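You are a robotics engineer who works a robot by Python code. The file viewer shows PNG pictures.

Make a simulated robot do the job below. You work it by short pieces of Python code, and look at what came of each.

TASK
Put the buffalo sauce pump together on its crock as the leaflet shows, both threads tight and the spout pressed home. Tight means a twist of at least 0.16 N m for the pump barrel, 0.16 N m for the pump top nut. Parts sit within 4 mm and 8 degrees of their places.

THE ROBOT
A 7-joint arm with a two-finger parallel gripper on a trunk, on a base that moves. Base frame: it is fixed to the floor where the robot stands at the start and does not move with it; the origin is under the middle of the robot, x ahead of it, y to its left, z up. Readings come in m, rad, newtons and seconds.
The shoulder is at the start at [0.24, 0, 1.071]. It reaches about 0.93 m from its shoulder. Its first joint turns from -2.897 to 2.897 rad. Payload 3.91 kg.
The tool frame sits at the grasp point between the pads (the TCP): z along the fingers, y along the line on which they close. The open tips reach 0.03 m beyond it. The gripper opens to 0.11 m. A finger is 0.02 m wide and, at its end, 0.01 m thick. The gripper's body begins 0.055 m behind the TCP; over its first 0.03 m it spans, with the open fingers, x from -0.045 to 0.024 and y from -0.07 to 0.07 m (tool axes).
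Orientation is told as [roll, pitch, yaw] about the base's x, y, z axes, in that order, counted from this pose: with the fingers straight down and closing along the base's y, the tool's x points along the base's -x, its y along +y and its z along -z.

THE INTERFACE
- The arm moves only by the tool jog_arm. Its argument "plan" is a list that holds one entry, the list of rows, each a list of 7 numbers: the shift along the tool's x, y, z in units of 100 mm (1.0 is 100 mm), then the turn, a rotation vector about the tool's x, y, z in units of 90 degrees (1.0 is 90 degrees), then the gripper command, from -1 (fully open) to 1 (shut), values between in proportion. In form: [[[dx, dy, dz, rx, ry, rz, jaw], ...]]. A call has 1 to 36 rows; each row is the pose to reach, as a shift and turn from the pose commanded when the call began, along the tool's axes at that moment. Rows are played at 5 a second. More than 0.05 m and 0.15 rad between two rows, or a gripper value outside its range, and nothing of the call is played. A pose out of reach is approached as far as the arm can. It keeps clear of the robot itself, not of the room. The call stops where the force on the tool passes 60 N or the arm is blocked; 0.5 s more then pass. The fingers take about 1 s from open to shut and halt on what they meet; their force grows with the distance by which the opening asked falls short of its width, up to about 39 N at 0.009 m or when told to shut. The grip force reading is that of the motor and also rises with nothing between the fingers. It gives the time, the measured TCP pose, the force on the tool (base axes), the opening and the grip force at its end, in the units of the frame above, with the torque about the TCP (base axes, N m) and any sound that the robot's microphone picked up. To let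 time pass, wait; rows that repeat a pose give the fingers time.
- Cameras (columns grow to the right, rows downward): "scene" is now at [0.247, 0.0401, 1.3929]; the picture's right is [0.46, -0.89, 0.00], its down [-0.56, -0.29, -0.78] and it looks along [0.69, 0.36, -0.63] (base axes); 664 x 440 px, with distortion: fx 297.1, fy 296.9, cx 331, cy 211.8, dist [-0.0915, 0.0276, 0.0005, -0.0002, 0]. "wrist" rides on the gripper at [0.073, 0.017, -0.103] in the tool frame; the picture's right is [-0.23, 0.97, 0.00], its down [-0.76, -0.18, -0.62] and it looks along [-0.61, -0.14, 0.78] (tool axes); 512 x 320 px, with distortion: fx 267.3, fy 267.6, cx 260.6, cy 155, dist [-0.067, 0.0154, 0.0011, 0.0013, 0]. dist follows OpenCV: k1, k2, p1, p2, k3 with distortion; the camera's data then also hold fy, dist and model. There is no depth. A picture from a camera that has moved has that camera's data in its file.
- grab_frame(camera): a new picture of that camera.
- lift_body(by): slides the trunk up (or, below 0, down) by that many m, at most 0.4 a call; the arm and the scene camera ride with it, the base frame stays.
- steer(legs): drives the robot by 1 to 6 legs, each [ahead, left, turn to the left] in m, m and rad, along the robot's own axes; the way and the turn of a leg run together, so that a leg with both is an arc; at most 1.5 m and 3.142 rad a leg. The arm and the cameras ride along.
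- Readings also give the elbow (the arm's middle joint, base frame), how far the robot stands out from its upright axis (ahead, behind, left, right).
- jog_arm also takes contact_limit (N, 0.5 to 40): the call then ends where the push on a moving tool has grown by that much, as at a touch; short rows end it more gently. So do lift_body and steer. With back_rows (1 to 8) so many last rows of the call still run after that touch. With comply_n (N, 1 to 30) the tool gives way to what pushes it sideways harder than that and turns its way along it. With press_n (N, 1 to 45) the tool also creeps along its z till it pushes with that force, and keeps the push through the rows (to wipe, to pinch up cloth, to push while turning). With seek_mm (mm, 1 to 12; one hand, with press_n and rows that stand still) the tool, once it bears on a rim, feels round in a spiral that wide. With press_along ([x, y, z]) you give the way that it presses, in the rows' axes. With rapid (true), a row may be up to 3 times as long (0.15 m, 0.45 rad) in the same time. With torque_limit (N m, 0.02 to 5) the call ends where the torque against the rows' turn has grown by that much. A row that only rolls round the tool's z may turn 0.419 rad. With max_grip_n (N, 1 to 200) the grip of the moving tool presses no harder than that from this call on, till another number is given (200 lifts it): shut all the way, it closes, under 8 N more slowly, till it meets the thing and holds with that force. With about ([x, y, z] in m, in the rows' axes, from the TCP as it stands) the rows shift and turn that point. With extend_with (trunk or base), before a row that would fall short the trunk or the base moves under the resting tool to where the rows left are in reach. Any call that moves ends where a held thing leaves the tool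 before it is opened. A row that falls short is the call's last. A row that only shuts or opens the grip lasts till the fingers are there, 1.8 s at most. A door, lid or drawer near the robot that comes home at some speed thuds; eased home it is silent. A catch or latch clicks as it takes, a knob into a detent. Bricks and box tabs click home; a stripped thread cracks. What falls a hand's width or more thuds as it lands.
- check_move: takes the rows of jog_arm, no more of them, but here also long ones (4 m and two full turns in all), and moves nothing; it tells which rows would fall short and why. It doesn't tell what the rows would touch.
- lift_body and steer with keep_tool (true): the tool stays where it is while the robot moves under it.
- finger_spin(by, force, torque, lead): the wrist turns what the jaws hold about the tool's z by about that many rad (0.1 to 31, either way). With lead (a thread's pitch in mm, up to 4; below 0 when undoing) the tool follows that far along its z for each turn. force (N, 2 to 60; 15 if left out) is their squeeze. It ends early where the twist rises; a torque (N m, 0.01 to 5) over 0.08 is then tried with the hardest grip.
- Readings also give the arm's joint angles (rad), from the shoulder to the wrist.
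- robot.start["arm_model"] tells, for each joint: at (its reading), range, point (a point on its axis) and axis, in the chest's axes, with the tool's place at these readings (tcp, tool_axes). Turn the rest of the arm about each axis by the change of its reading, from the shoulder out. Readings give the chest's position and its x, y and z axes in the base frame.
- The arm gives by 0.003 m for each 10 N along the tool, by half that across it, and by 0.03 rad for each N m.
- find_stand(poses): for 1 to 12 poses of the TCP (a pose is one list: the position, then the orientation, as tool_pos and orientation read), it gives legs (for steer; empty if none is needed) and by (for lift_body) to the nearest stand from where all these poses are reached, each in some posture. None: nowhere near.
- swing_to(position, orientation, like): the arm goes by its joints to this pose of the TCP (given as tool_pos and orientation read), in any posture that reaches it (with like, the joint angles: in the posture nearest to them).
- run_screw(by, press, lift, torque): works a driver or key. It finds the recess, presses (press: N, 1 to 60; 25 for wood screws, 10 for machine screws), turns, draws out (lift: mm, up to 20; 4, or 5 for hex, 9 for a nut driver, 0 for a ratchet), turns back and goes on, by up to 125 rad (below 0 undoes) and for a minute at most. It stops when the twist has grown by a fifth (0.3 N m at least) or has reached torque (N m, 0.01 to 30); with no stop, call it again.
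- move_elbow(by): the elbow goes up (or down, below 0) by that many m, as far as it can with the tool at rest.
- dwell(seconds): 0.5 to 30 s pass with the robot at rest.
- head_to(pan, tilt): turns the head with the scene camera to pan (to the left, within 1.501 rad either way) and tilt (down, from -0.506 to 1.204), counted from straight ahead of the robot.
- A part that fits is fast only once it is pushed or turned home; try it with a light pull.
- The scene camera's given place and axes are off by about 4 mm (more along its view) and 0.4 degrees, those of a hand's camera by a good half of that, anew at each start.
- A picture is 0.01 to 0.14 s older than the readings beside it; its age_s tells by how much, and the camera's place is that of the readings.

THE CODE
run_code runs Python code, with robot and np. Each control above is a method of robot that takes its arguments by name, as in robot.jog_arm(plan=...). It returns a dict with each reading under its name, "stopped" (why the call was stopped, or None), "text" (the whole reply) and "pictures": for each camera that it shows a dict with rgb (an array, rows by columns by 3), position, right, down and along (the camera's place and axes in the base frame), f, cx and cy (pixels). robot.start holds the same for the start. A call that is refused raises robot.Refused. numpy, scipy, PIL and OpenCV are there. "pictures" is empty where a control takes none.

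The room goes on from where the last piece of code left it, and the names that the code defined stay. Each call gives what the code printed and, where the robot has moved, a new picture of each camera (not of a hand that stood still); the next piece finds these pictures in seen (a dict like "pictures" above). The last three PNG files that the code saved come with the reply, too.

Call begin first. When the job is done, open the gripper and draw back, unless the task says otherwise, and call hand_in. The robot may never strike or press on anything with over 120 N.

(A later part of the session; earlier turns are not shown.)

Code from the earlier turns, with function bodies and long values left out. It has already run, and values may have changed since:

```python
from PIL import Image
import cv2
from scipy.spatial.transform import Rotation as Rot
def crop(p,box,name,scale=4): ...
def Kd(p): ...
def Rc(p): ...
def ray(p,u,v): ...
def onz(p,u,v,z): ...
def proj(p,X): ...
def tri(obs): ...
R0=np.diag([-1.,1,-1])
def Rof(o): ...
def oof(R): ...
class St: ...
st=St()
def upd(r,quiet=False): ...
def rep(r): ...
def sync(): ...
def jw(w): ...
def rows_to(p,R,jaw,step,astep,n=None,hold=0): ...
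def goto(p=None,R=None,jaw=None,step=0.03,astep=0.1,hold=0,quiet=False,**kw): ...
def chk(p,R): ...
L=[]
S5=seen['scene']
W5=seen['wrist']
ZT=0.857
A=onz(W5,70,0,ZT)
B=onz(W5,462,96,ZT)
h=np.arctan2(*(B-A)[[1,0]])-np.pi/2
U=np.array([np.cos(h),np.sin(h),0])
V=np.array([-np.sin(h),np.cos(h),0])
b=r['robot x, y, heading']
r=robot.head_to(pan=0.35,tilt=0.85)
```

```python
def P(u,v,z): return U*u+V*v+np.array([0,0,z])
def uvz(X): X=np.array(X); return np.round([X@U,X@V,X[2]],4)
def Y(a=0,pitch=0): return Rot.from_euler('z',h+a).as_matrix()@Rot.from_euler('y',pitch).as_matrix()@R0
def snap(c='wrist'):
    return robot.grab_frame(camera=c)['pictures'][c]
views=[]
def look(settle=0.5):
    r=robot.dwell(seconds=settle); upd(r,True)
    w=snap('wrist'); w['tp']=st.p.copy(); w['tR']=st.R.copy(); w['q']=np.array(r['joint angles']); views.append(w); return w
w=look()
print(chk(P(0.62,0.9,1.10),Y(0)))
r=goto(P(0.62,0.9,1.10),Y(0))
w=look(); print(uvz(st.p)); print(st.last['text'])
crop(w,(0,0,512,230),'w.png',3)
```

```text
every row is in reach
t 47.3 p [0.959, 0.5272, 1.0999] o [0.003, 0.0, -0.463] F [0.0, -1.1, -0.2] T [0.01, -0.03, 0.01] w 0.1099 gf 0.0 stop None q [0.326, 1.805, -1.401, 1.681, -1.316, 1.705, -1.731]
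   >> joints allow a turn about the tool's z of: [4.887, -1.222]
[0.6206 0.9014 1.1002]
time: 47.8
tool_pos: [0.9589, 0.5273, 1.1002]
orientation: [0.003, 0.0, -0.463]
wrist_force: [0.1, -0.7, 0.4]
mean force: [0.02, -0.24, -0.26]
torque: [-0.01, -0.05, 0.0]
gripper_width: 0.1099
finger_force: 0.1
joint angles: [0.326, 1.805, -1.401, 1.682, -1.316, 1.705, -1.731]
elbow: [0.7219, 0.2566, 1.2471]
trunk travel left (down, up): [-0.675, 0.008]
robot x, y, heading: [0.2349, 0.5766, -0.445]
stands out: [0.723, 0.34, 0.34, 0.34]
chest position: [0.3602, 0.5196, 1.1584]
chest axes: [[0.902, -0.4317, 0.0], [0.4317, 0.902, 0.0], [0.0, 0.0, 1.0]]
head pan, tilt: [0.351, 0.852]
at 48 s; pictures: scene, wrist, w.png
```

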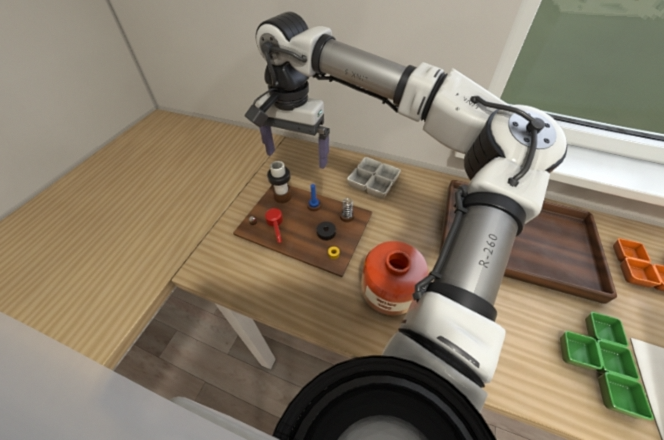

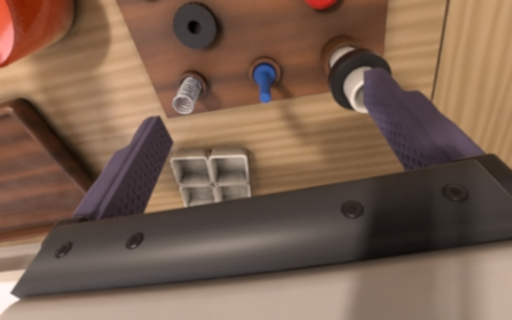

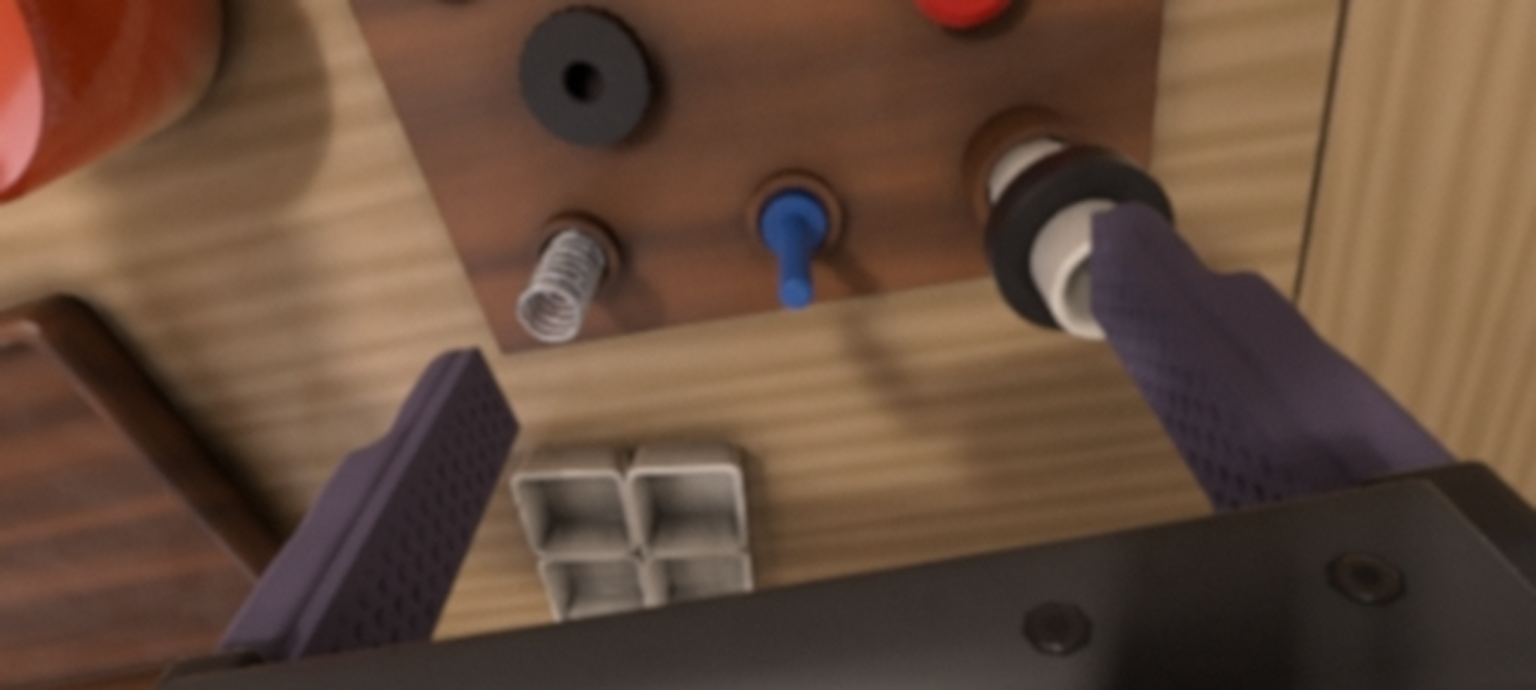

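```python
S6=seen['scene']
X,e=tri([(views[0],262,134),(S6,278,166)]);print('barrel top',uvz(X),e)
X,e=tri([(views[0],72,98),(S6,399,260)]);print('mouth',uvz(X),e)
X,e=tri([(views[0],221,135),(views[1],265.5,98),(S6,313.5,185)]);print('piston top',uvz(X),e)
def viewpose(u,v,z,a,back):
    return P(u-back*np.cos(a),v-back*np.sin(a),z),Y(a)
for a in (0,0.9,-0.8,-1.6,-2.4,-3.1):
    p,R=viewpose(0.61,0.89,1.07,a,0.06)
    c=chk(p,R); print(a,c)
    if 'every row' not in c: continue
    goto(p,R,astep=0.14); w=look()
im=np.vstack([np.hstack([views[i]['rgb'][:240],views[i+1]['rgb'][:240]]) for i in range(2,len(views)-1,2)])
crop(im,(0,0,im.shape[1],im.shape[0]),'w.png',1.6)
```

```text
barrel top [0.6769 0.9887 0.9802] [0.0051, 0.0051]
mouth [0.515  0.6446 0.9788] [0.006, 0.006]
piston top [0.6776 0.8946 0.9459] [0.002, 0.0046, 0.006]
0 every row is in reach
t 48.8 p [0.8915, 0.5488, 1.0711] o [0.002, -0.001, -0.466] F [-0.9, -0.4, 0.0] T [0.01, -0.03, 0.03] w 0.1099 gf 0.0 stop None q [0.396, 1.782, -1.4, 1.948, -1.312, 1.646, -1.545]
   >> joints allow a turn about the tool's z of: [4.712, -1.396]
0.9 every row is in reach
t 51.2 p [0.8902, 0.4959, 1.0695] o [0.006, 0.0, 0.44] F [0.0, 0.4, 0.4] T [-0.02, 0.0, 0.0] w 0.1099 gf 0.0 stop None q [0.506, 1.691, -1.339, 1.972, -1.367, 1.731, -2.531]
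   >> joints allow a turn about the tool's z of: [5.585, -0.349]
-0.8 every row is in reach
t 54.8 p [0.9273, 0.5791, 1.0709] o [0.001, 0.002, -1.269] F [-0.4, 0.2, -0.8] T [-0.04, 0.02, 0.01] w 0.1099 gf 0.0 stop None q [0.274, 1.854, -1.487, 1.801, -1.276, 1.583, -0.778]
   >> joints allow a turn about the tool's z of: [3.84, -2.269]
-1.6 every row is in reach
t 56.9 p [0.9722, 0.5756, 1.0692] o [0.0, 0.004, -2.066] F [0.2, 0.0, 0.3] T [0.0, 0.01, 0.01] w 0.1099 gf 0.0 stop None q [0.211, 1.904, -1.583, 1.634, -1.241, 1.534, -0.108]
   >> joints allow a turn about the tool's z of: [3.142, -2.793]
-2.4 every row is in reach
t 58.9 p [1.0023, 0.5394, 1.0697] o [0.004, 0.002, -2.864] F [0.2, 0.1, 0.2] T [0.0, -0.01, -0.06] w 0.1099 gf 0.0 stop None q [0.227, 1.911, -1.623, 1.531, -1.232, 1.534, 0.565]
   >> joints allow a turn about the tool's z of: [2.443, -3.491]
-3.1 every row is in reach
t 61.0 p [0.9979, 0.497, 1.0698] o [-0.006, -0.004, 2.714] F [-0.2, -0.3, 0.6] T [0.0, -0.01, -0.01] w 0.1099 gf 0.0 stop None q [0.318, 1.901, -1.613, 1.559, -1.236, 1.532, 1.206]
   >> joints allow a turn about the tool's z of: [1.92, -4.189]
at 62 s; pictures: scene, wrist, w.png
```

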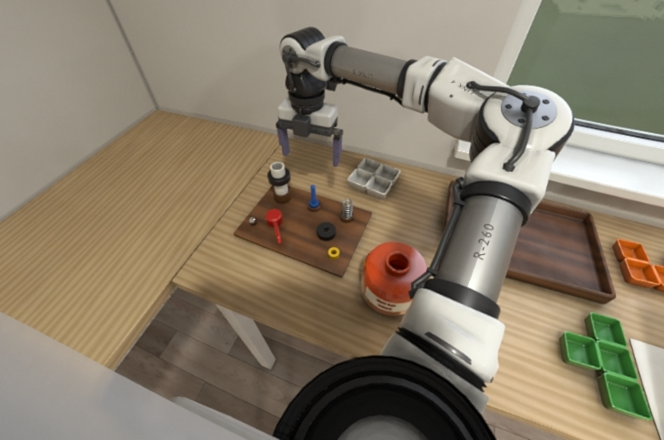

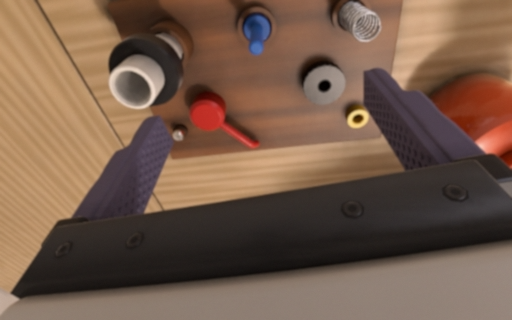

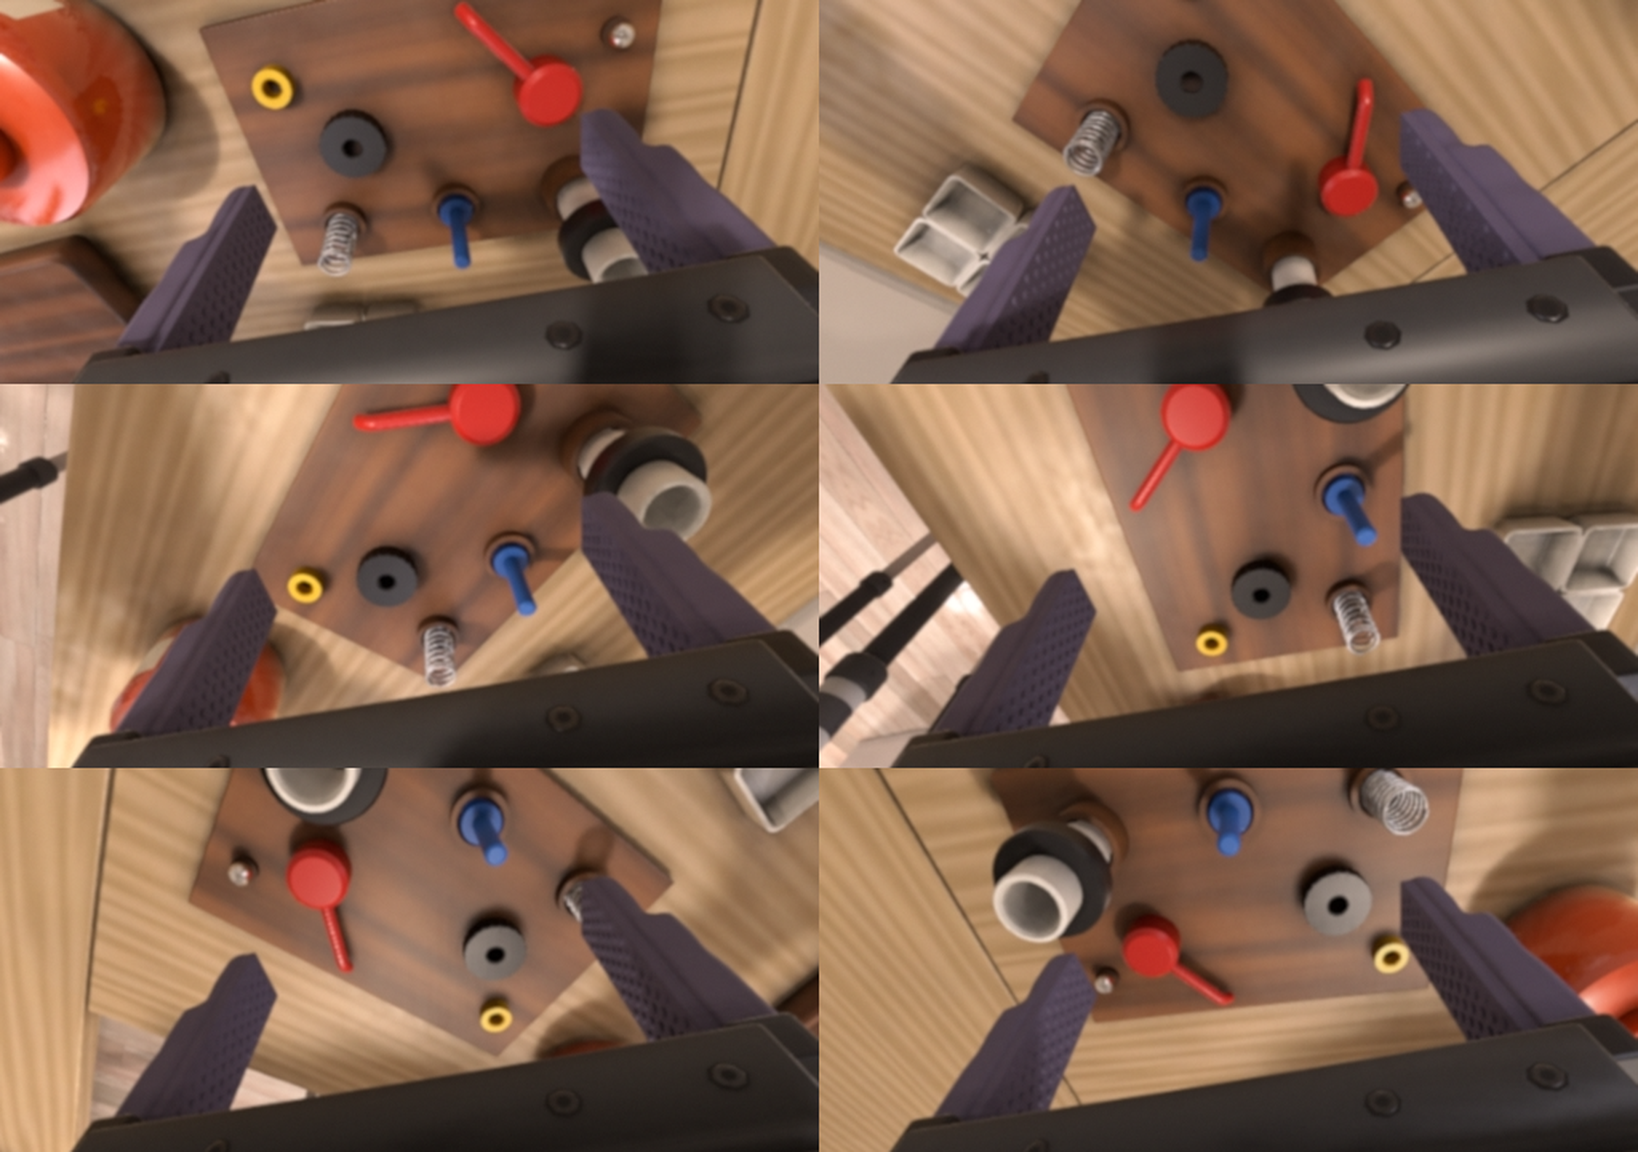

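```python
goto(P(0.55,0.89,1.07),Y(0),astep=0.14)
for p,R in [(P(0.50,0.90,1.02),Y(0,-0.45)),(P(0.56,0.93,1.02),Y(0,-0.55)),(P(0.53,0.88,1.05),Y(0,0.0)),(P(0.60,0.89,1.08),Y(0,0.3))]:
    c=chk(p,R); print(c)
    if 'every row' not in c: continue
    goto(p,R,astep=0.12); w=look()
print(len(views))
n=len(views)
im=np.vstack([np.hstack([views[i]['rgb'][:240],views[i+1]['rgb'][:240]]) for i in range(n-4,n-1,2)])
crop(im,(0,0,im.shape[1],im.shape[0]),'w.png',1.8)
```

```text
t 66.6 p [0.8913, 0.5483, 1.0713] o [0.003, 0.005, -0.461] F [-0.3, -0.5, 0.4] T [-0.02, -0.01, -0.01] w 0.1099 gf 0.1 stop None q [0.382, 1.703, -1.356, 1.946, -1.361, 1.716, -1.531]
   >> joints allow a turn about the tool's z of: [4.712, -1.396]
every row is in reach
t 67.9 p [0.8501, 0.5788, 1.0209] o [0.006, -0.454, -0.462] F [0.4, -0.6, -0.3] T [0.02, 0.0, 0.0] w 0.1099 gf 0.0 stop None q [0.311, 1.784, -1.527, 2.316, -1.794, 1.651, -1.121]
   >> joints allow a turn about the tool's z of: [4.189, -1.92]
every row is in reach
t 69.3 p [0.9163, 0.581, 1.0211] o [0.003, -0.55, -0.465] F [-0.3, -0.4, 0.0] T [-0.03, 0.0, -0.01] w 0.1099 gf 0.0 stop None q [0.251, 1.805, -1.6, 2.157, -1.908, 1.607, -1.206]
   >> joints allow a turn about the tool's z of: [4.363, -1.745]
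every row is in reach
t 71.3 p [0.8676, 0.5488, 1.0507] o [0.004, 0.004, -0.462] F [-0.4, -0.2, -0.4] T [0.02, 0.0, -0.01] w 0.1099 gf 0.0 stop None q [0.419, 1.696, -1.386, 2.042, -1.37, 1.674, -1.482]
   >> joints allow a turn about the tool's z of: [4.538, -1.571]
every row is in reach
t 72.8 p [0.9357, 0.526, 1.0789] o [0.001, 0.305, -0.462] F [0.0, 0.0, 0.2] T [-0.01, -0.01, 0.03] w 0.1099 gf 0.1 stop None q [0.321, 1.726, -1.431, 1.592, -1.11, 1.777, -1.782]
   >> joints allow a turn about the tool's z of: [5.061, -1.222]
12
at 73 s; pictures: scene, wrist, w.png
```

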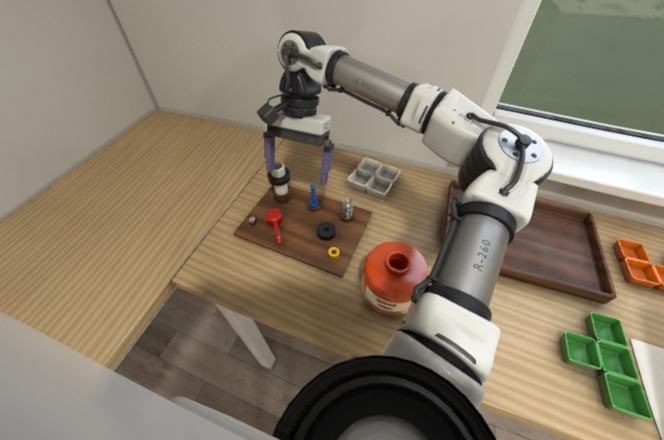

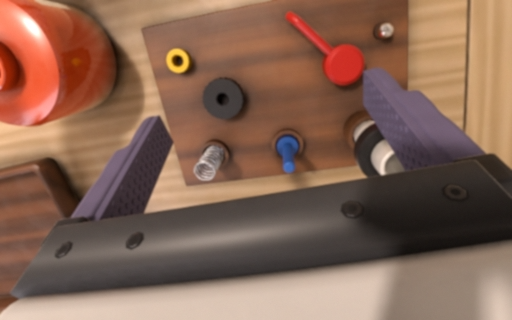

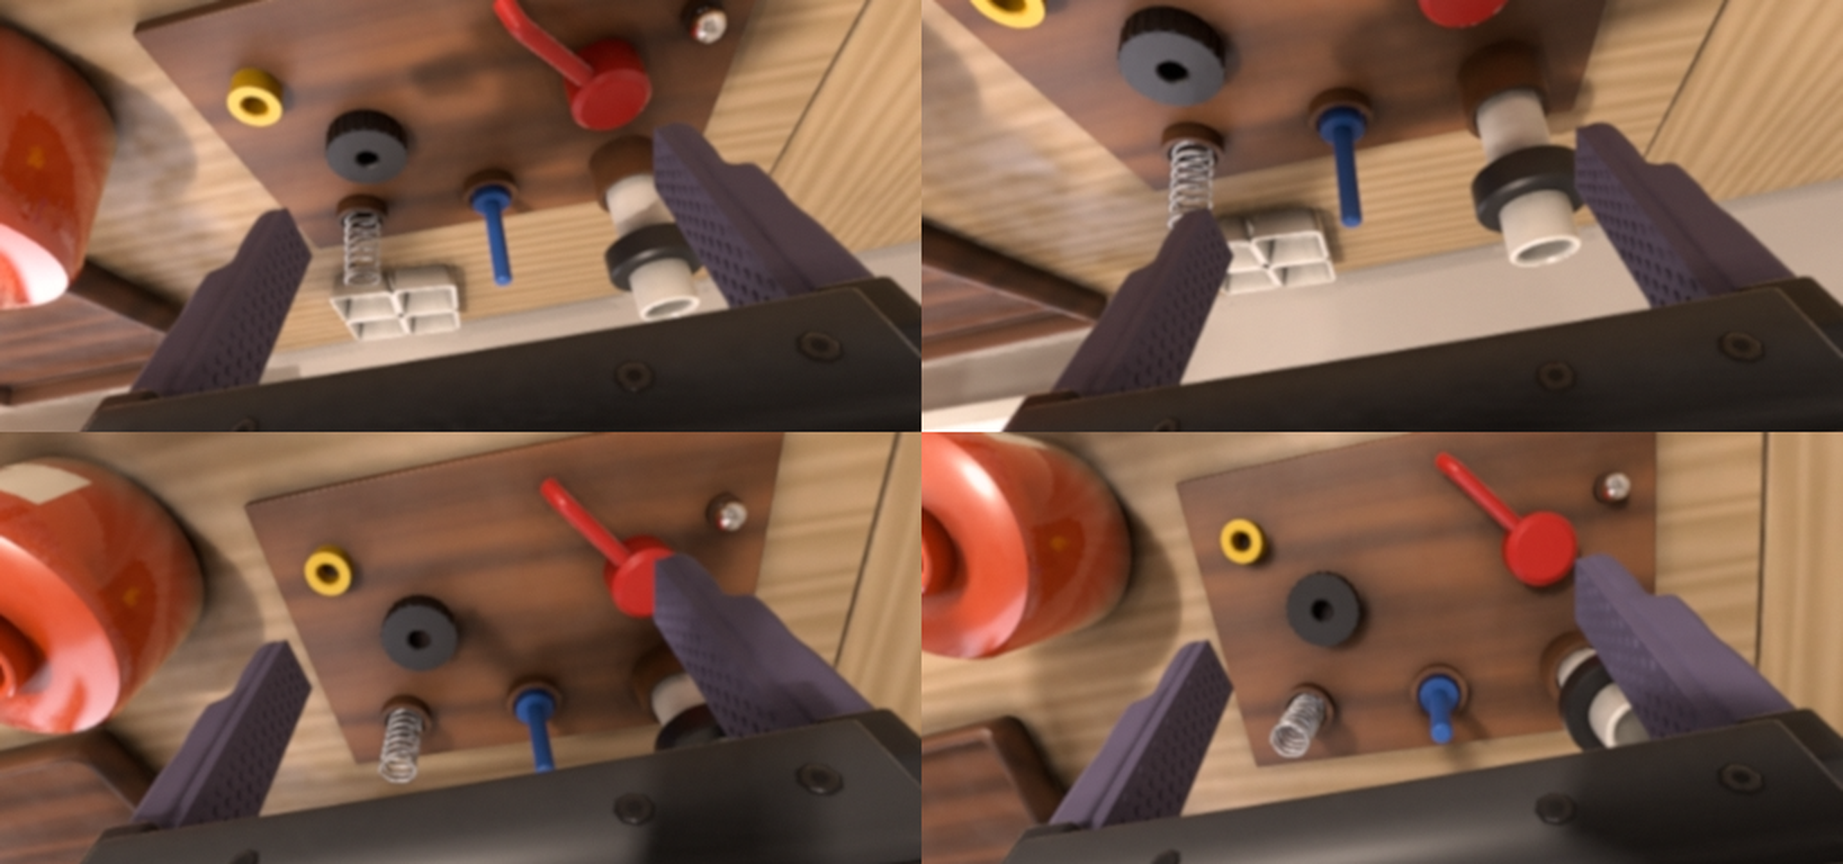

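```python
from scipy.optimize import least_squares
from scipy.ndimage import map_coordinates, gaussian_filter
raw={2:dict(y=(273,88),n=(352,148),p=(463,260),s=(549,93),b=(622,36),A=(201,31),B=(301,265)),
3:dict(n=(1191,80),p=(1199,252),s=(1349,192),b=(1412,199),B=(1014,120)),
4:dict(y=(305,587),n=(386,581),p=(528,607),s=(485,410)),
5:dict(y=(1211,643),n=(1261,595),p=(1367,536),s=(1195,417),A=(1178,671),B=(1398,638)),
6:dict(y=(496,1019),n=(495,954),p=(496,855),s=(318,880),b=(240,874),A=(498,1056),B=(672,882)),
7:dict(y=(1391,957),n=(1338,905),p=(1229,846),s=(1150,952),b=(1105,984)),
8:dict(y=(255,105),n=(367,157),p=(503,278),s=(609,99),b=(709,25),A=(136,35),B=(314,248)),
9:dict(n=(1172,71),p=(1352,220),B=(1157,191)),
10:dict(y=(328,574),n=(419,638),b=(731,516),A=(246,506),B=(357,763)),
11:dict(y=(1241,541),n=(1321,609),p=(1442,733),s=(1539,550),b=(1615,487),A=(1177,485),B=(1257,767))}
obs=[]
for i,d in raw.items():
    sc=1.6 if i<8 else 1.8; k=i-2 if i<8 else i-8
    for n,(x,y) in d.items(): obs.append((i,n,(x+.5)/sc-.5-512*(k%2),(y+.5)/sc-.5-240*(k//2)))
names=sorted({o[1] for o in obs})
def corr(w,c):
    R=Rc(w); U_,_,Vt=np.linalg.svd(R); R=U_@Vt
    q=dict(w); q['position']=np.array(w['position'])+R@c[:3]; R2=R@Rot.from_rotvec(c[3:6]).as_matrix()
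    q['right'],q['down'],q['along']=R2.T; return q
X0=[tri([(views[i],x,y) for i,m,x,y in obs if m==n])[0] for n in names]
def res(x):
    c=x[:6]; Xs=x[6:].reshape(-1,3); cv={i:corr(views[i],c) for i in raw}
    return np.concatenate([proj(cv[i],Xs[names.index(n)])-[u,v] for i,n,u,v in obs]+[c[:3]/0.003*.5,c[3:]/0.005*.5])
x0=np.r_[np.zeros(6),np.ravel(X0)]
print('rms0',np.sqrt(np.mean(res(x0)[:-6]**2)))
sol=least_squares(res,x0,loss='soft_l1',f_scale=0.7,x_scale=0.001)
print('rms',np.sqrt(np.mean(sol.fun[:-6]**2)),sol.x[:6].round(4))
CAL=sol.x[:6].copy()
for n,X in zip(names,sol.x[6:].reshape(-1,3)): print(n,uvz(X))
rr=sol.fun[:-6].reshape(-1,2)
for i in raw: print(i,np.mean([r_ for r_,o in zip(rr,obs) if o[0]==i],0).round(2), np.std([r_ for r_,o in zip(rr,obs) if o[0]==i],0).round(2))
for w in views[2:6]: print((w['tR'].T@(w['position']-w['tp'])).round(4), (w['tR'].T@w['along']).round(4))
```

```text
rms0 0.7332271713368977
rms 0.6029175980432573 [ 0.0004 -0.0001  0.0033 -0.0009 -0.      0.0045]
A [0.503  0.7552 0.8665]
B [0.7117 0.7423 0.8657]
b [0.5672 1.0222 0.8801]
n [0.6013 0.8309 0.883 ]
p [0.6754 0.8947 0.9429]
s [0.5929 0.9721 0.889 ]
y [0.5477 0.7912 0.8801]
2 [0.08 0.46] [0.45 0.62]
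3 [0.18 0.28] [0.59 0.62]
4 [-0.24 -0.19] [0.39 0.17]
5 [0.57 0.19] [0.44 0.33]
6 [-0.89  0.06] [0.47 0.32]
7 [ 0.48 -0.56] [0.35 0.64]
8 [0.34 0.16] [0.94 0.23]
9 [-0.05 -0.31] [0.38 0.16]
10 [-0.18 -0.6 ] [0.23 0.39]
11 [-0.02  0.13] [0.24 0.34]
[ 0.0737  0.0175 -0.1027] [-0.6085 -0.1435  0.7804]
[ 0.0732  0.0181 -0.1029] [-0.6073 -0.1417  0.7816]
[ 0.0736  0.0158 -0.1039] [-0.6056 -0.1409  0.7831]
[ 0.0723  0.0165 -0.1024] [-0.6072 -0.1395  0.7823]
at 73 s; pictures: none, as the robot has not moved
```

```python
goto(P(0.58,0.89,1.08),Y(0))
for i in range(4):
    r=robot.dwell(seconds=0.5); g=robot.grab_frame(camera='wrist'); w=g['pictures']['wrist']
    R=Rof(r['orientation'])
    print(r['tool_pos'],r['orientation'],g.get('tool_pos'),w['position'],w['along'],(R.T@(w['position']-r['tool_pos'])).round(4),r['chest position'])
print(g.keys(), g['text']); print(st.cp)
```

```text
t 74.3 p [0.9183, 0.5357, 1.0792] o [0.002, 0.004, -0.464] F [-0.2, 0.2, -0.4] T [0.0, -0.01, -0.02] w 0.1099 gf 0.2 stop None q [0.386, 1.806, -1.422, 1.85, -1.299, 1.642, -1.632]
   >> joints allow a turn about the tool's z of: [4.712, -1.396]
[0.9183, 0.5358, 1.0791] [0.002, 0.004, -0.464] None [0.861  0.5834 1.1814] [ 0.4774 -0.3944 -0.7852] [ 0.073   0.0171 -0.102 ] [0.3596, 0.5195, 1.1598]
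[0.9182, 0.5358, 1.079] [0.002, 0.004, -0.464] None [0.861  0.5834 1.1814] [ 0.4771 -0.3942 -0.7855] [ 0.0729  0.0172 -0.1021] [0.3595, 0.5195, 1.1598]
[0.9182, 0.5358, 1.079] [0.002, 0.004, -0.464] None [0.861  0.5834 1.1814] [ 0.4771 -0.3942 -0.7855] [ 0.0729  0.0172 -0.1021] [0.3595, 0.5195, 1.1598]
[0.9182, 0.5358, 1.079] [0.002, 0.004, -0.464] None [0.861  0.5834 1.1814] [ 0.4771 -0.3943 -0.7855] [ 0.0729  0.0172 -0.1021] [0.3595, 0.5195, 1.1598]
dict_keys(['stopped', 'text', 'taken', 'pictures']) taken
[0.91755343 0.53534633 1.08      ]
at 76 s; pictures: scene, wrist
```

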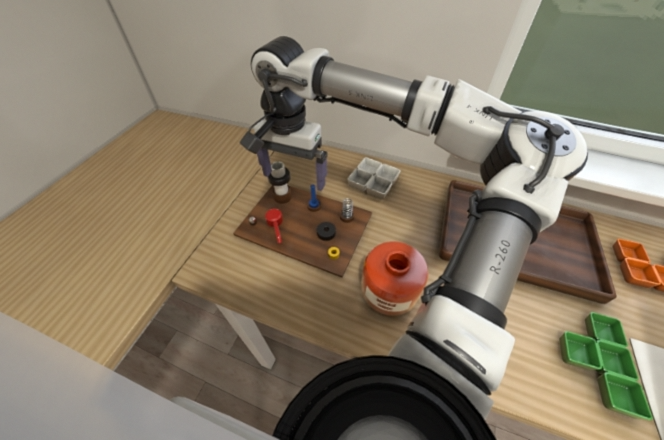

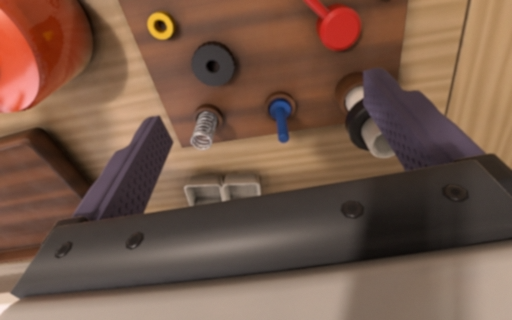

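```python
CT_p=np.mean([w['tR'].T@(w['position']-w['tp']) for w in views],0)
CT_R=Rot.from_matrix([w['tR'].T@Rc(w) for w in views]).mean().as_matrix()
print(CT_p,CT_R.T)
def toolcam(w):
    q=dict(w); q['position']=w['tp']+w['tR']@CT_p; q['right'],q['down'],q['along']=(w['tR']@CT_R).T; return q
def camtool(w):
    R=Rot.from_matrix(Rc(w)).as_matrix()@CT_R.T; return np.array(w['position'])-R@CT_p,R
v_=views; views=[toolcam(w) for w in v_]
s2=least_squares(res,x0,loss='soft_l1',f_scale=0.7,x_scale=0.001); print('tool based rms',np.sqrt(np.mean(s2.fun[:-6]**2)),s2.x[:6].round(4))
views=v_
def circ(c,r,n=72,R=None,a0=0,a1=2*np.pi):
    t=np.linspace(a0,a1,n,endpoint=False); d=np.stack([np.cos(t),np.sin(t),0*t],1)*r
    if R is not None: d=d@R.T
    return np.array(c)+d
def overlay(w,curves,center,half=50,scale=6,flip=False):
    cu,cv_=center; x0_,y0_=int(round(cu-half)),int(round(cv_-half))
    im=Image.fromarray(w['rgb']).crop((x0_,y0_,x0_+2*half,y0_+2*half)).resize((2*half*scale,2*half*scale),Image.BICUBIC)
    a=np.array(im)
    for X in curves:
        uv=np.atleast_2d(proj(w,X))
        for u,v in uv: cv2.circle(a,(int(round((u-x0_+.5)*scale-.5)),int(round((v-y0_+.5)*scale-.5))),1,(0,255,0),-1)
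    return a[::-1,::-1] if flip else a
def grid(ims,nc,name):
    while len(ims)%nc: ims=ims+[np.zeros_like(ims[0])]
    Image.fromarray(np.vstack([np.hstack(ims[i:i+nc]) for i in range(0,len(ims),nc)])).save(name)
cv=[corr(w,CAL) for w in views]
X,e=tri([(cv[7],(1039-819.2)/1.6,(904-768)/1.6),(cv[8],668/1.8,304/1.8),(cv[9],(1545-921.6)/1.8,249/1.8),(cv[4],670/1.6,(509-384)/1.6)]);print('barrel top',uvz(X),e)
Bt=X
ims=[]
for i in (4,7,8,9):
    c=[circ(Bt,0.0155,36),circ(Bt,0.0115,36),circ(Bt-[0,0,0.028],0.025,36),circ(Bt-[0,0,0.044],0.025,36)]
    ims.append(overlay(cv[i],c,proj(cv[i],Bt-[0,0,0.045]),70,5))
grid(ims,2,'o.png')
```

```text
[ 0.07316514  0.01742949 -0.10293355] [[-2.26882257e-01  9.73922138e-01 -3.32395399e-04]
 [-7.61642903e-01 -1.77642949e-01 -6.23171783e-01]
 [-6.06979843e-01 -1.41133454e-01  7.82084918e-01]]
tool based rms 0.7379557652397668 [ 0.0001  0.0018 -0.0003 -0.0014 -0.0005  0.0097]
barrel top [0.6759 0.99   0.9797] [0.0024, 0.0007, 0.0014, 0.0012]
at 76 s; pictures: o.png
```

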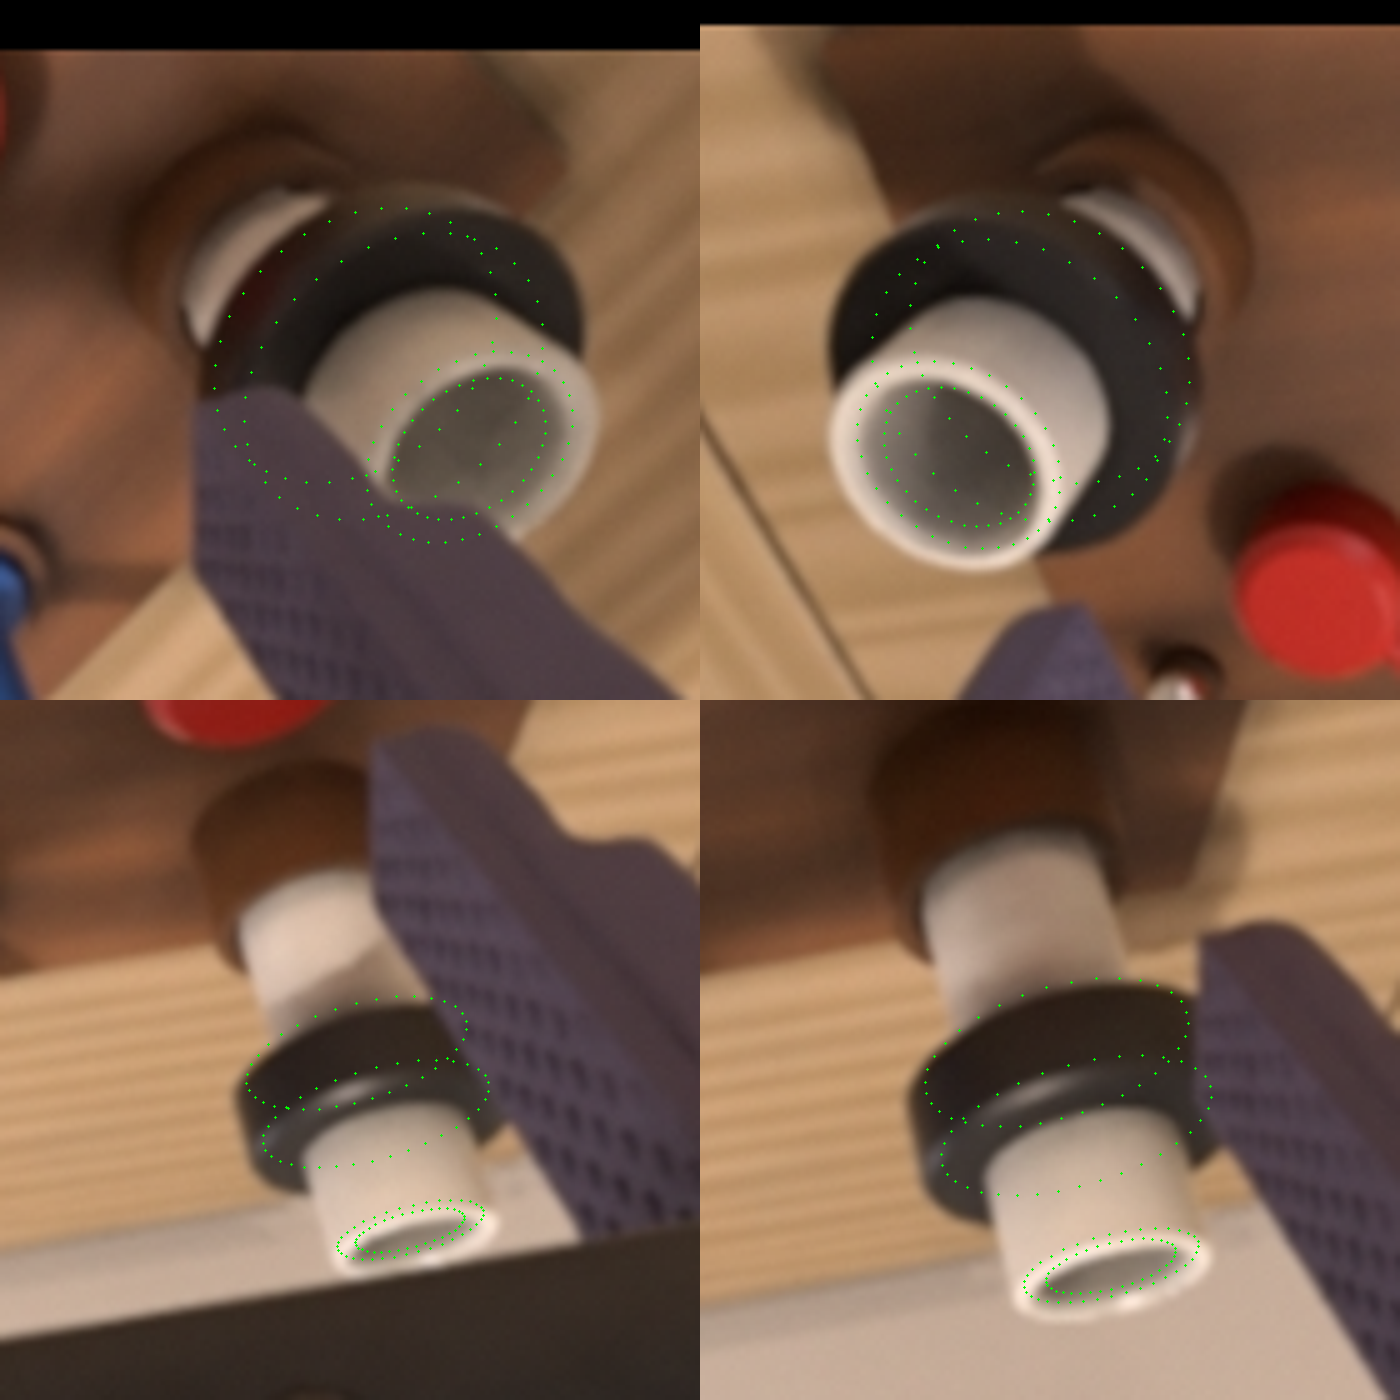

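```python
MASK=np.zeros((320,512),np.uint8)
cv2.fillPoly(MASK,[np.array([(0,320),(0,290),(55,216),(112,150),(145,114),(162,113),(176,142),(150,207),(400,168),(360,108),(360,66),(388,66),(404,88),(424,88),(486,152),(512,152),(512,320)],np.int32)],1)
def edgepts(w,X,Xo,search,pol=0,mask=True,thr=4,ch=None):
    # X: curve pts, Xo: pts displaced outward. pol=+1: brighter outside
    img=w.get('_g')
    if img is None: img=w['_g']=gaussian_filter(np.asarray(w['rgb'],float),(0.6,0.6,0))
    uv=proj(w,X); uo=proj(w,Xo)
    tan=np.gradient(uv,axis=0); nrm=np.stack([tan[:,1],-tan[:,0]],1); nrm/=np.linalg.norm(nrm,axis=1)[:,None]+1e-9
    nrm*=np.sign(np.sum(nrm*(uo-uv),1))[:,None]
    s=np.arange(-search-.5,search+.51,0.25); out=[]
    H,W_=img.shape[:2]
    for k in range(len(X)):
        pts=uv[k]+s[:,None]*nrm[k]
        if pts[:,0].min()<1 or pts[:,1].min()<1 or pts[:,0].max()>W_-2 or pts[:,1].max()>H-2: continue
        if mask is not False and W_==512:
            M=MASK if mask is True else mask
            if M[pts[:,1].round().astype(int),pts[:,0].round().astype(int)].any(): continue
        pr=np.stack([map_coordinates(img[...,c],[pts[:,1],pts[:,0]],order=1) for c in range(3)],1)
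        g=(pr[4:]-pr[:-4])
        if ch is not None: g=pol*(g@np.array(ch))
        else: g=np.linalg.norm(g,axis=1)/1.7 if pol==0 else pol*g.mean(1)
        j=np.argmax(g)
        if j==0 or j==len(g)-1 or g[j]<thr: continue
        m=(g>0.8*g[j])&(abs(np.arange(len(g))-j)<5); sj=np.sum(s[2:-2][m]*(g[m]-.8*g[j]))/np.sum(g[m]-.8*g[j])
        out.append((k,uv[k]+sj*nrm[k],nrm[k]))
    return out
def fitcirc(cams,c,rings,searches=(4,2.5,2),fixz=False,fixr=False,mask=True,verbose=True,n=60,ch=None,side=None):
    # rings: list of (radius, polarity), coplanar and concentric
    x=np.r_[c,[r for r,_ in rings]]; x00=x.copy()
    def sel(w,x,k):
        if side is None: return True
        t=2*np.pi*k/n; d=np.array(w['position'])[:2]-x[:2]; d/=np.linalg.norm(d)
        return side[0]<=np.cos(t)*d[0]+np.sin(t)*d[1]<=side[1]
    for s_ in searches:
        E=[]
        for w in cams:
            for j,(_,pol) in enumerate(rings):
                e=[q for q in edgepts(w,circ(x[:3],x[3+j],n),circ(x[:3],x[3+j]*1.05,n),s_,pol,mask,ch=ch) if sel(w,x,q[0])]
                if len(e)>4: E.append((w,j,np.array([q[0] for q in e]),np.array([q[1] for q in e]),np.array([q[2] for q in e])))
        def f(x):
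            o=[np.sum((proj(w,circ(x[:3],x[3+j],n)[k])-p)*nr,1) for w,j,k,p,nr in E]
            if fixz: o.append([(x[2]-x00[2])*1e5])
            if fixr: o.append((x[3:]-x00[3:])*1e5)
            return np.concatenate(o)
        so=least_squares(f,x,loss='cauchy',f_scale=0.5,x_scale=0.001); x=so.x
    if verbose: print('c',uvz(x[:3]),'r',x[3:].round(4),'n',len(so.fun),'mad',np.median(abs(so.fun)).round(2))
    return x
F={n:X for n,X in zip(names,sol.x[6:].reshape(-1,3))}
bar=fitcirc([cv[i] for i in (4,7,8,9)],Bt+[0,0,0.001],[(0.0172,-1),(0.0135,1)],(2.5,2,1.5))
nut=fitcirc([cv[i] for i in range(2,12)],F['n'],[(0.02,0)],(3,2),side=(-1,0.2))
nut2=fitcirc([cv[i] for i in range(2,12)],F['n'],[(0.0055,1)],(2,2))
yel=fitcirc([cv[i] for i in range(2,12)],F['y'],[(0.011,-1),(0.0055,1)],(2,1.5))
spo=fitcirc([cv[i] for i in range(2,12)],F['s'],[(0.017,-1)],(3,2),ch=(1,-.5,-.5))
ims=[]
for x,vs in ((bar,(4,7,8,9)),(nut,(2,7,8,9)),(yel,(2,7,8,10)),(spo,(2,7,8,6))):
    for i in vs: ims.append(overlay(cv[i],[circ(x[:3],r,30) for r in x[3:]],proj(cv[i],x[:3]),36,5))
grid(ims,4,'o.png')
```

```text
c [0.6757 0.9902 0.9823] r [0.0181 0.0133] n 323 mad 0.51
c [0.6015 0.8309 0.8839] r [0.0238] n 298 mad 0.28
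c [0.6014 0.8312 0.8841] r [0.0068] n 586 mad 0.41
c [0.5476 0.7909 0.8809] r [0.0134 0.0063] n 981 mad 0.3
c [0.5926 0.9726 0.8891] r [0.0212] n 403 mad 0.28
at 76 s; pictures: o.png
```

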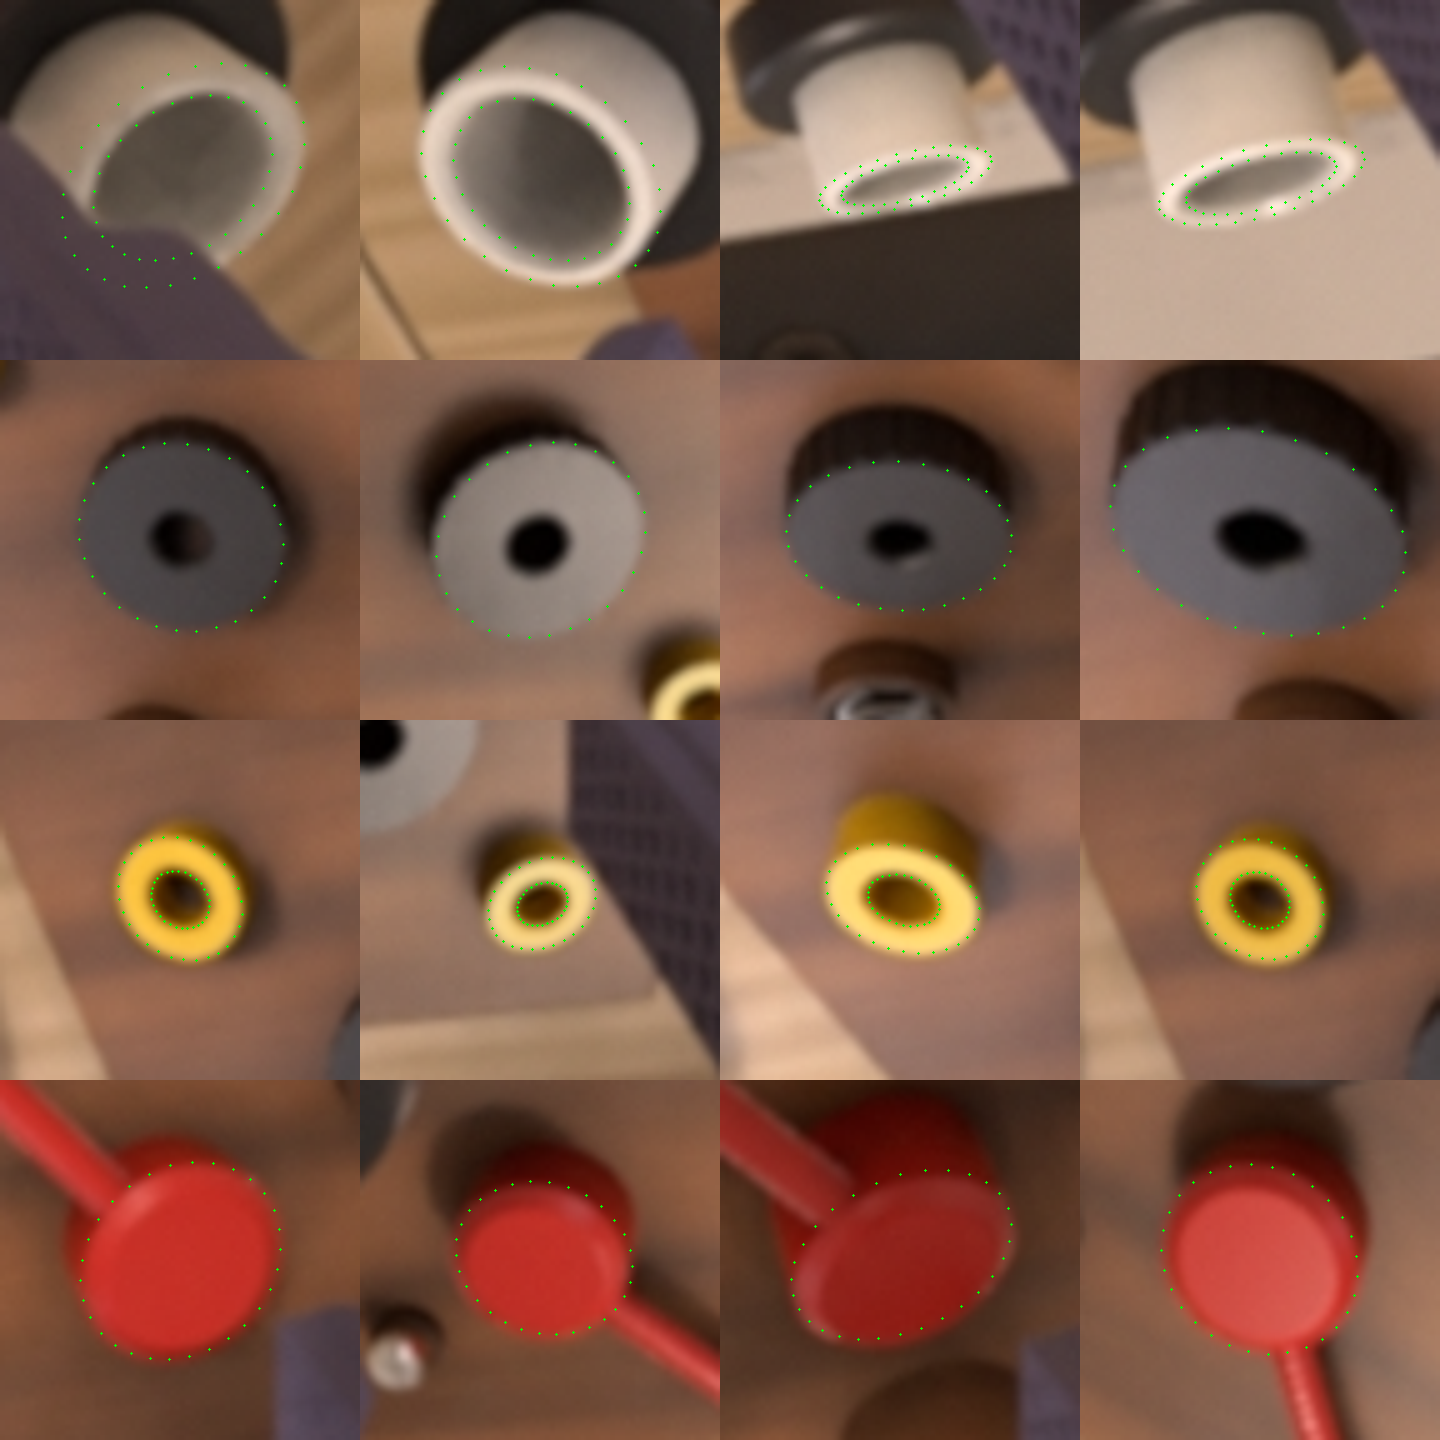

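```python
k0=len(views)
goto(P(0.53,0.66,1.09),Y(0))
for a,z,back,pitch in ((0,1.06,0.0,0),(0.8,1.06,0.0,0),(-0.8,1.06,0,0),(-1.7,1.06,0,0),(-2.8,1.06,0,0),(-1.57,1.05,0.06,-0.45)):
    p,_=viewpose(0.515,0.645,z,a,back); R=Y(a,pitch)
    c=chk(p,R); print(a,c)
    if 'every row' not in c: continue
    goto(p,R,astep=0.14); w=look()
cv=[corr(w,CAL) for w in views]
grid([np.array(Image.fromarray(w['rgb'][:240]).resize((819,384),Image.LANCZOS)) for w in views[k0:]],2,'w.png')
print(k0,len(views))
```

```text
t 78.4 p [0.7694, 0.3531, 1.0904] o [0.002, 0.001, -0.463] F [-0.9, 0.6, -0.3] T [-0.02, 0.05, 0.01] w 0.1099 gf 0.1 stop None q [1.091, 1.752, -1.234, 2.264, -1.211, 1.703, -1.895]
   >> joints allow a turn about the tool's z of: [2.094, -1.222]
0 every row is in reach
t 79.2 p [0.7501, 0.3458, 1.0597] o [0.0, 0.003, -0.463] F [0.2, 1.2, -0.2] T [0.06, 0.0, -0.01] w 0.1099 gf 0.0 stop None q [1.155, 1.703, -1.286, 2.342, -1.274, 1.677, -1.904]
   >> joints allow a turn about the tool's z of: [2.443, -1.047]
0.8 every row is in reach
t 81.2 p [0.7504, 0.3464, 1.059] o [0.005, 0.002, 0.342] F [-0.4, 0.0, 0.1] T [0.02, -0.02, 0.03] w 0.1099 gf 0.0 stop None q [1.129, 1.616, -1.251, 2.339, -1.307, 1.765, -2.686]
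   >> joints allow a turn about the tool's z of: [3.316, -0.349]
-0.8 every row is in reach
t 84.4 p [0.7499, 0.3454, 1.0602] o [-0.003, 0.002, -1.26] F [0.5, 0.6, -0.5] T [-0.05, -0.04, 0.03] w 0.1099 gf 0.0 stop None q [1.199, 1.864, -1.351, 2.34, -1.206, 1.52, -1.161]
   >> joints allow a turn about the tool's z of: [1.396, -1.92]
-1.7 every row is in reach
t 86.7 p [0.7497, 0.3438, 1.0607] o [-0.002, 0.002, -2.169] F [-0.4, -0.5, 0.5] T [0.02, -0.04, 0.01] w 0.1099 gf 0.0 stop None q [1.206, 1.874, -1.351, 2.34, -1.199, 1.511, -0.264]
   >> joints allow a turn about the tool's z of: [1.222, -2.793]
-2.8 every row is in reach
t 89.2 p [0.7503, 0.3455, 1.0595] o [-0.006, 0.001, 3.018] F [-0.7, -0.2, 0.2] T [0.01, -0.03, 0.01] w 0.1099 gf 0.0 stop None q [1.213, 1.908, -1.367, 2.344, -1.187, 1.473, 0.826]
   >> joints allow a turn about the tool's z of: [1.047, -3.84]
-1.57 every row is in reach
t 92.1 p [0.7779, 0.3985, 1.0507] o [-0.001, -0.449, -2.035] F [-0.1, 0.1, -0.5] T [0.0, -0.01, -0.02] w 0.1099 gf 0.0 stop None q [0.712, 1.957, -1.525, 2.244, -1.258, 1.815, -0.045]
   >> joints allow a turn about the tool's z of: [2.967, -2.967]
12 18
at 93 s; pictures: scene, wrist, w.png
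```

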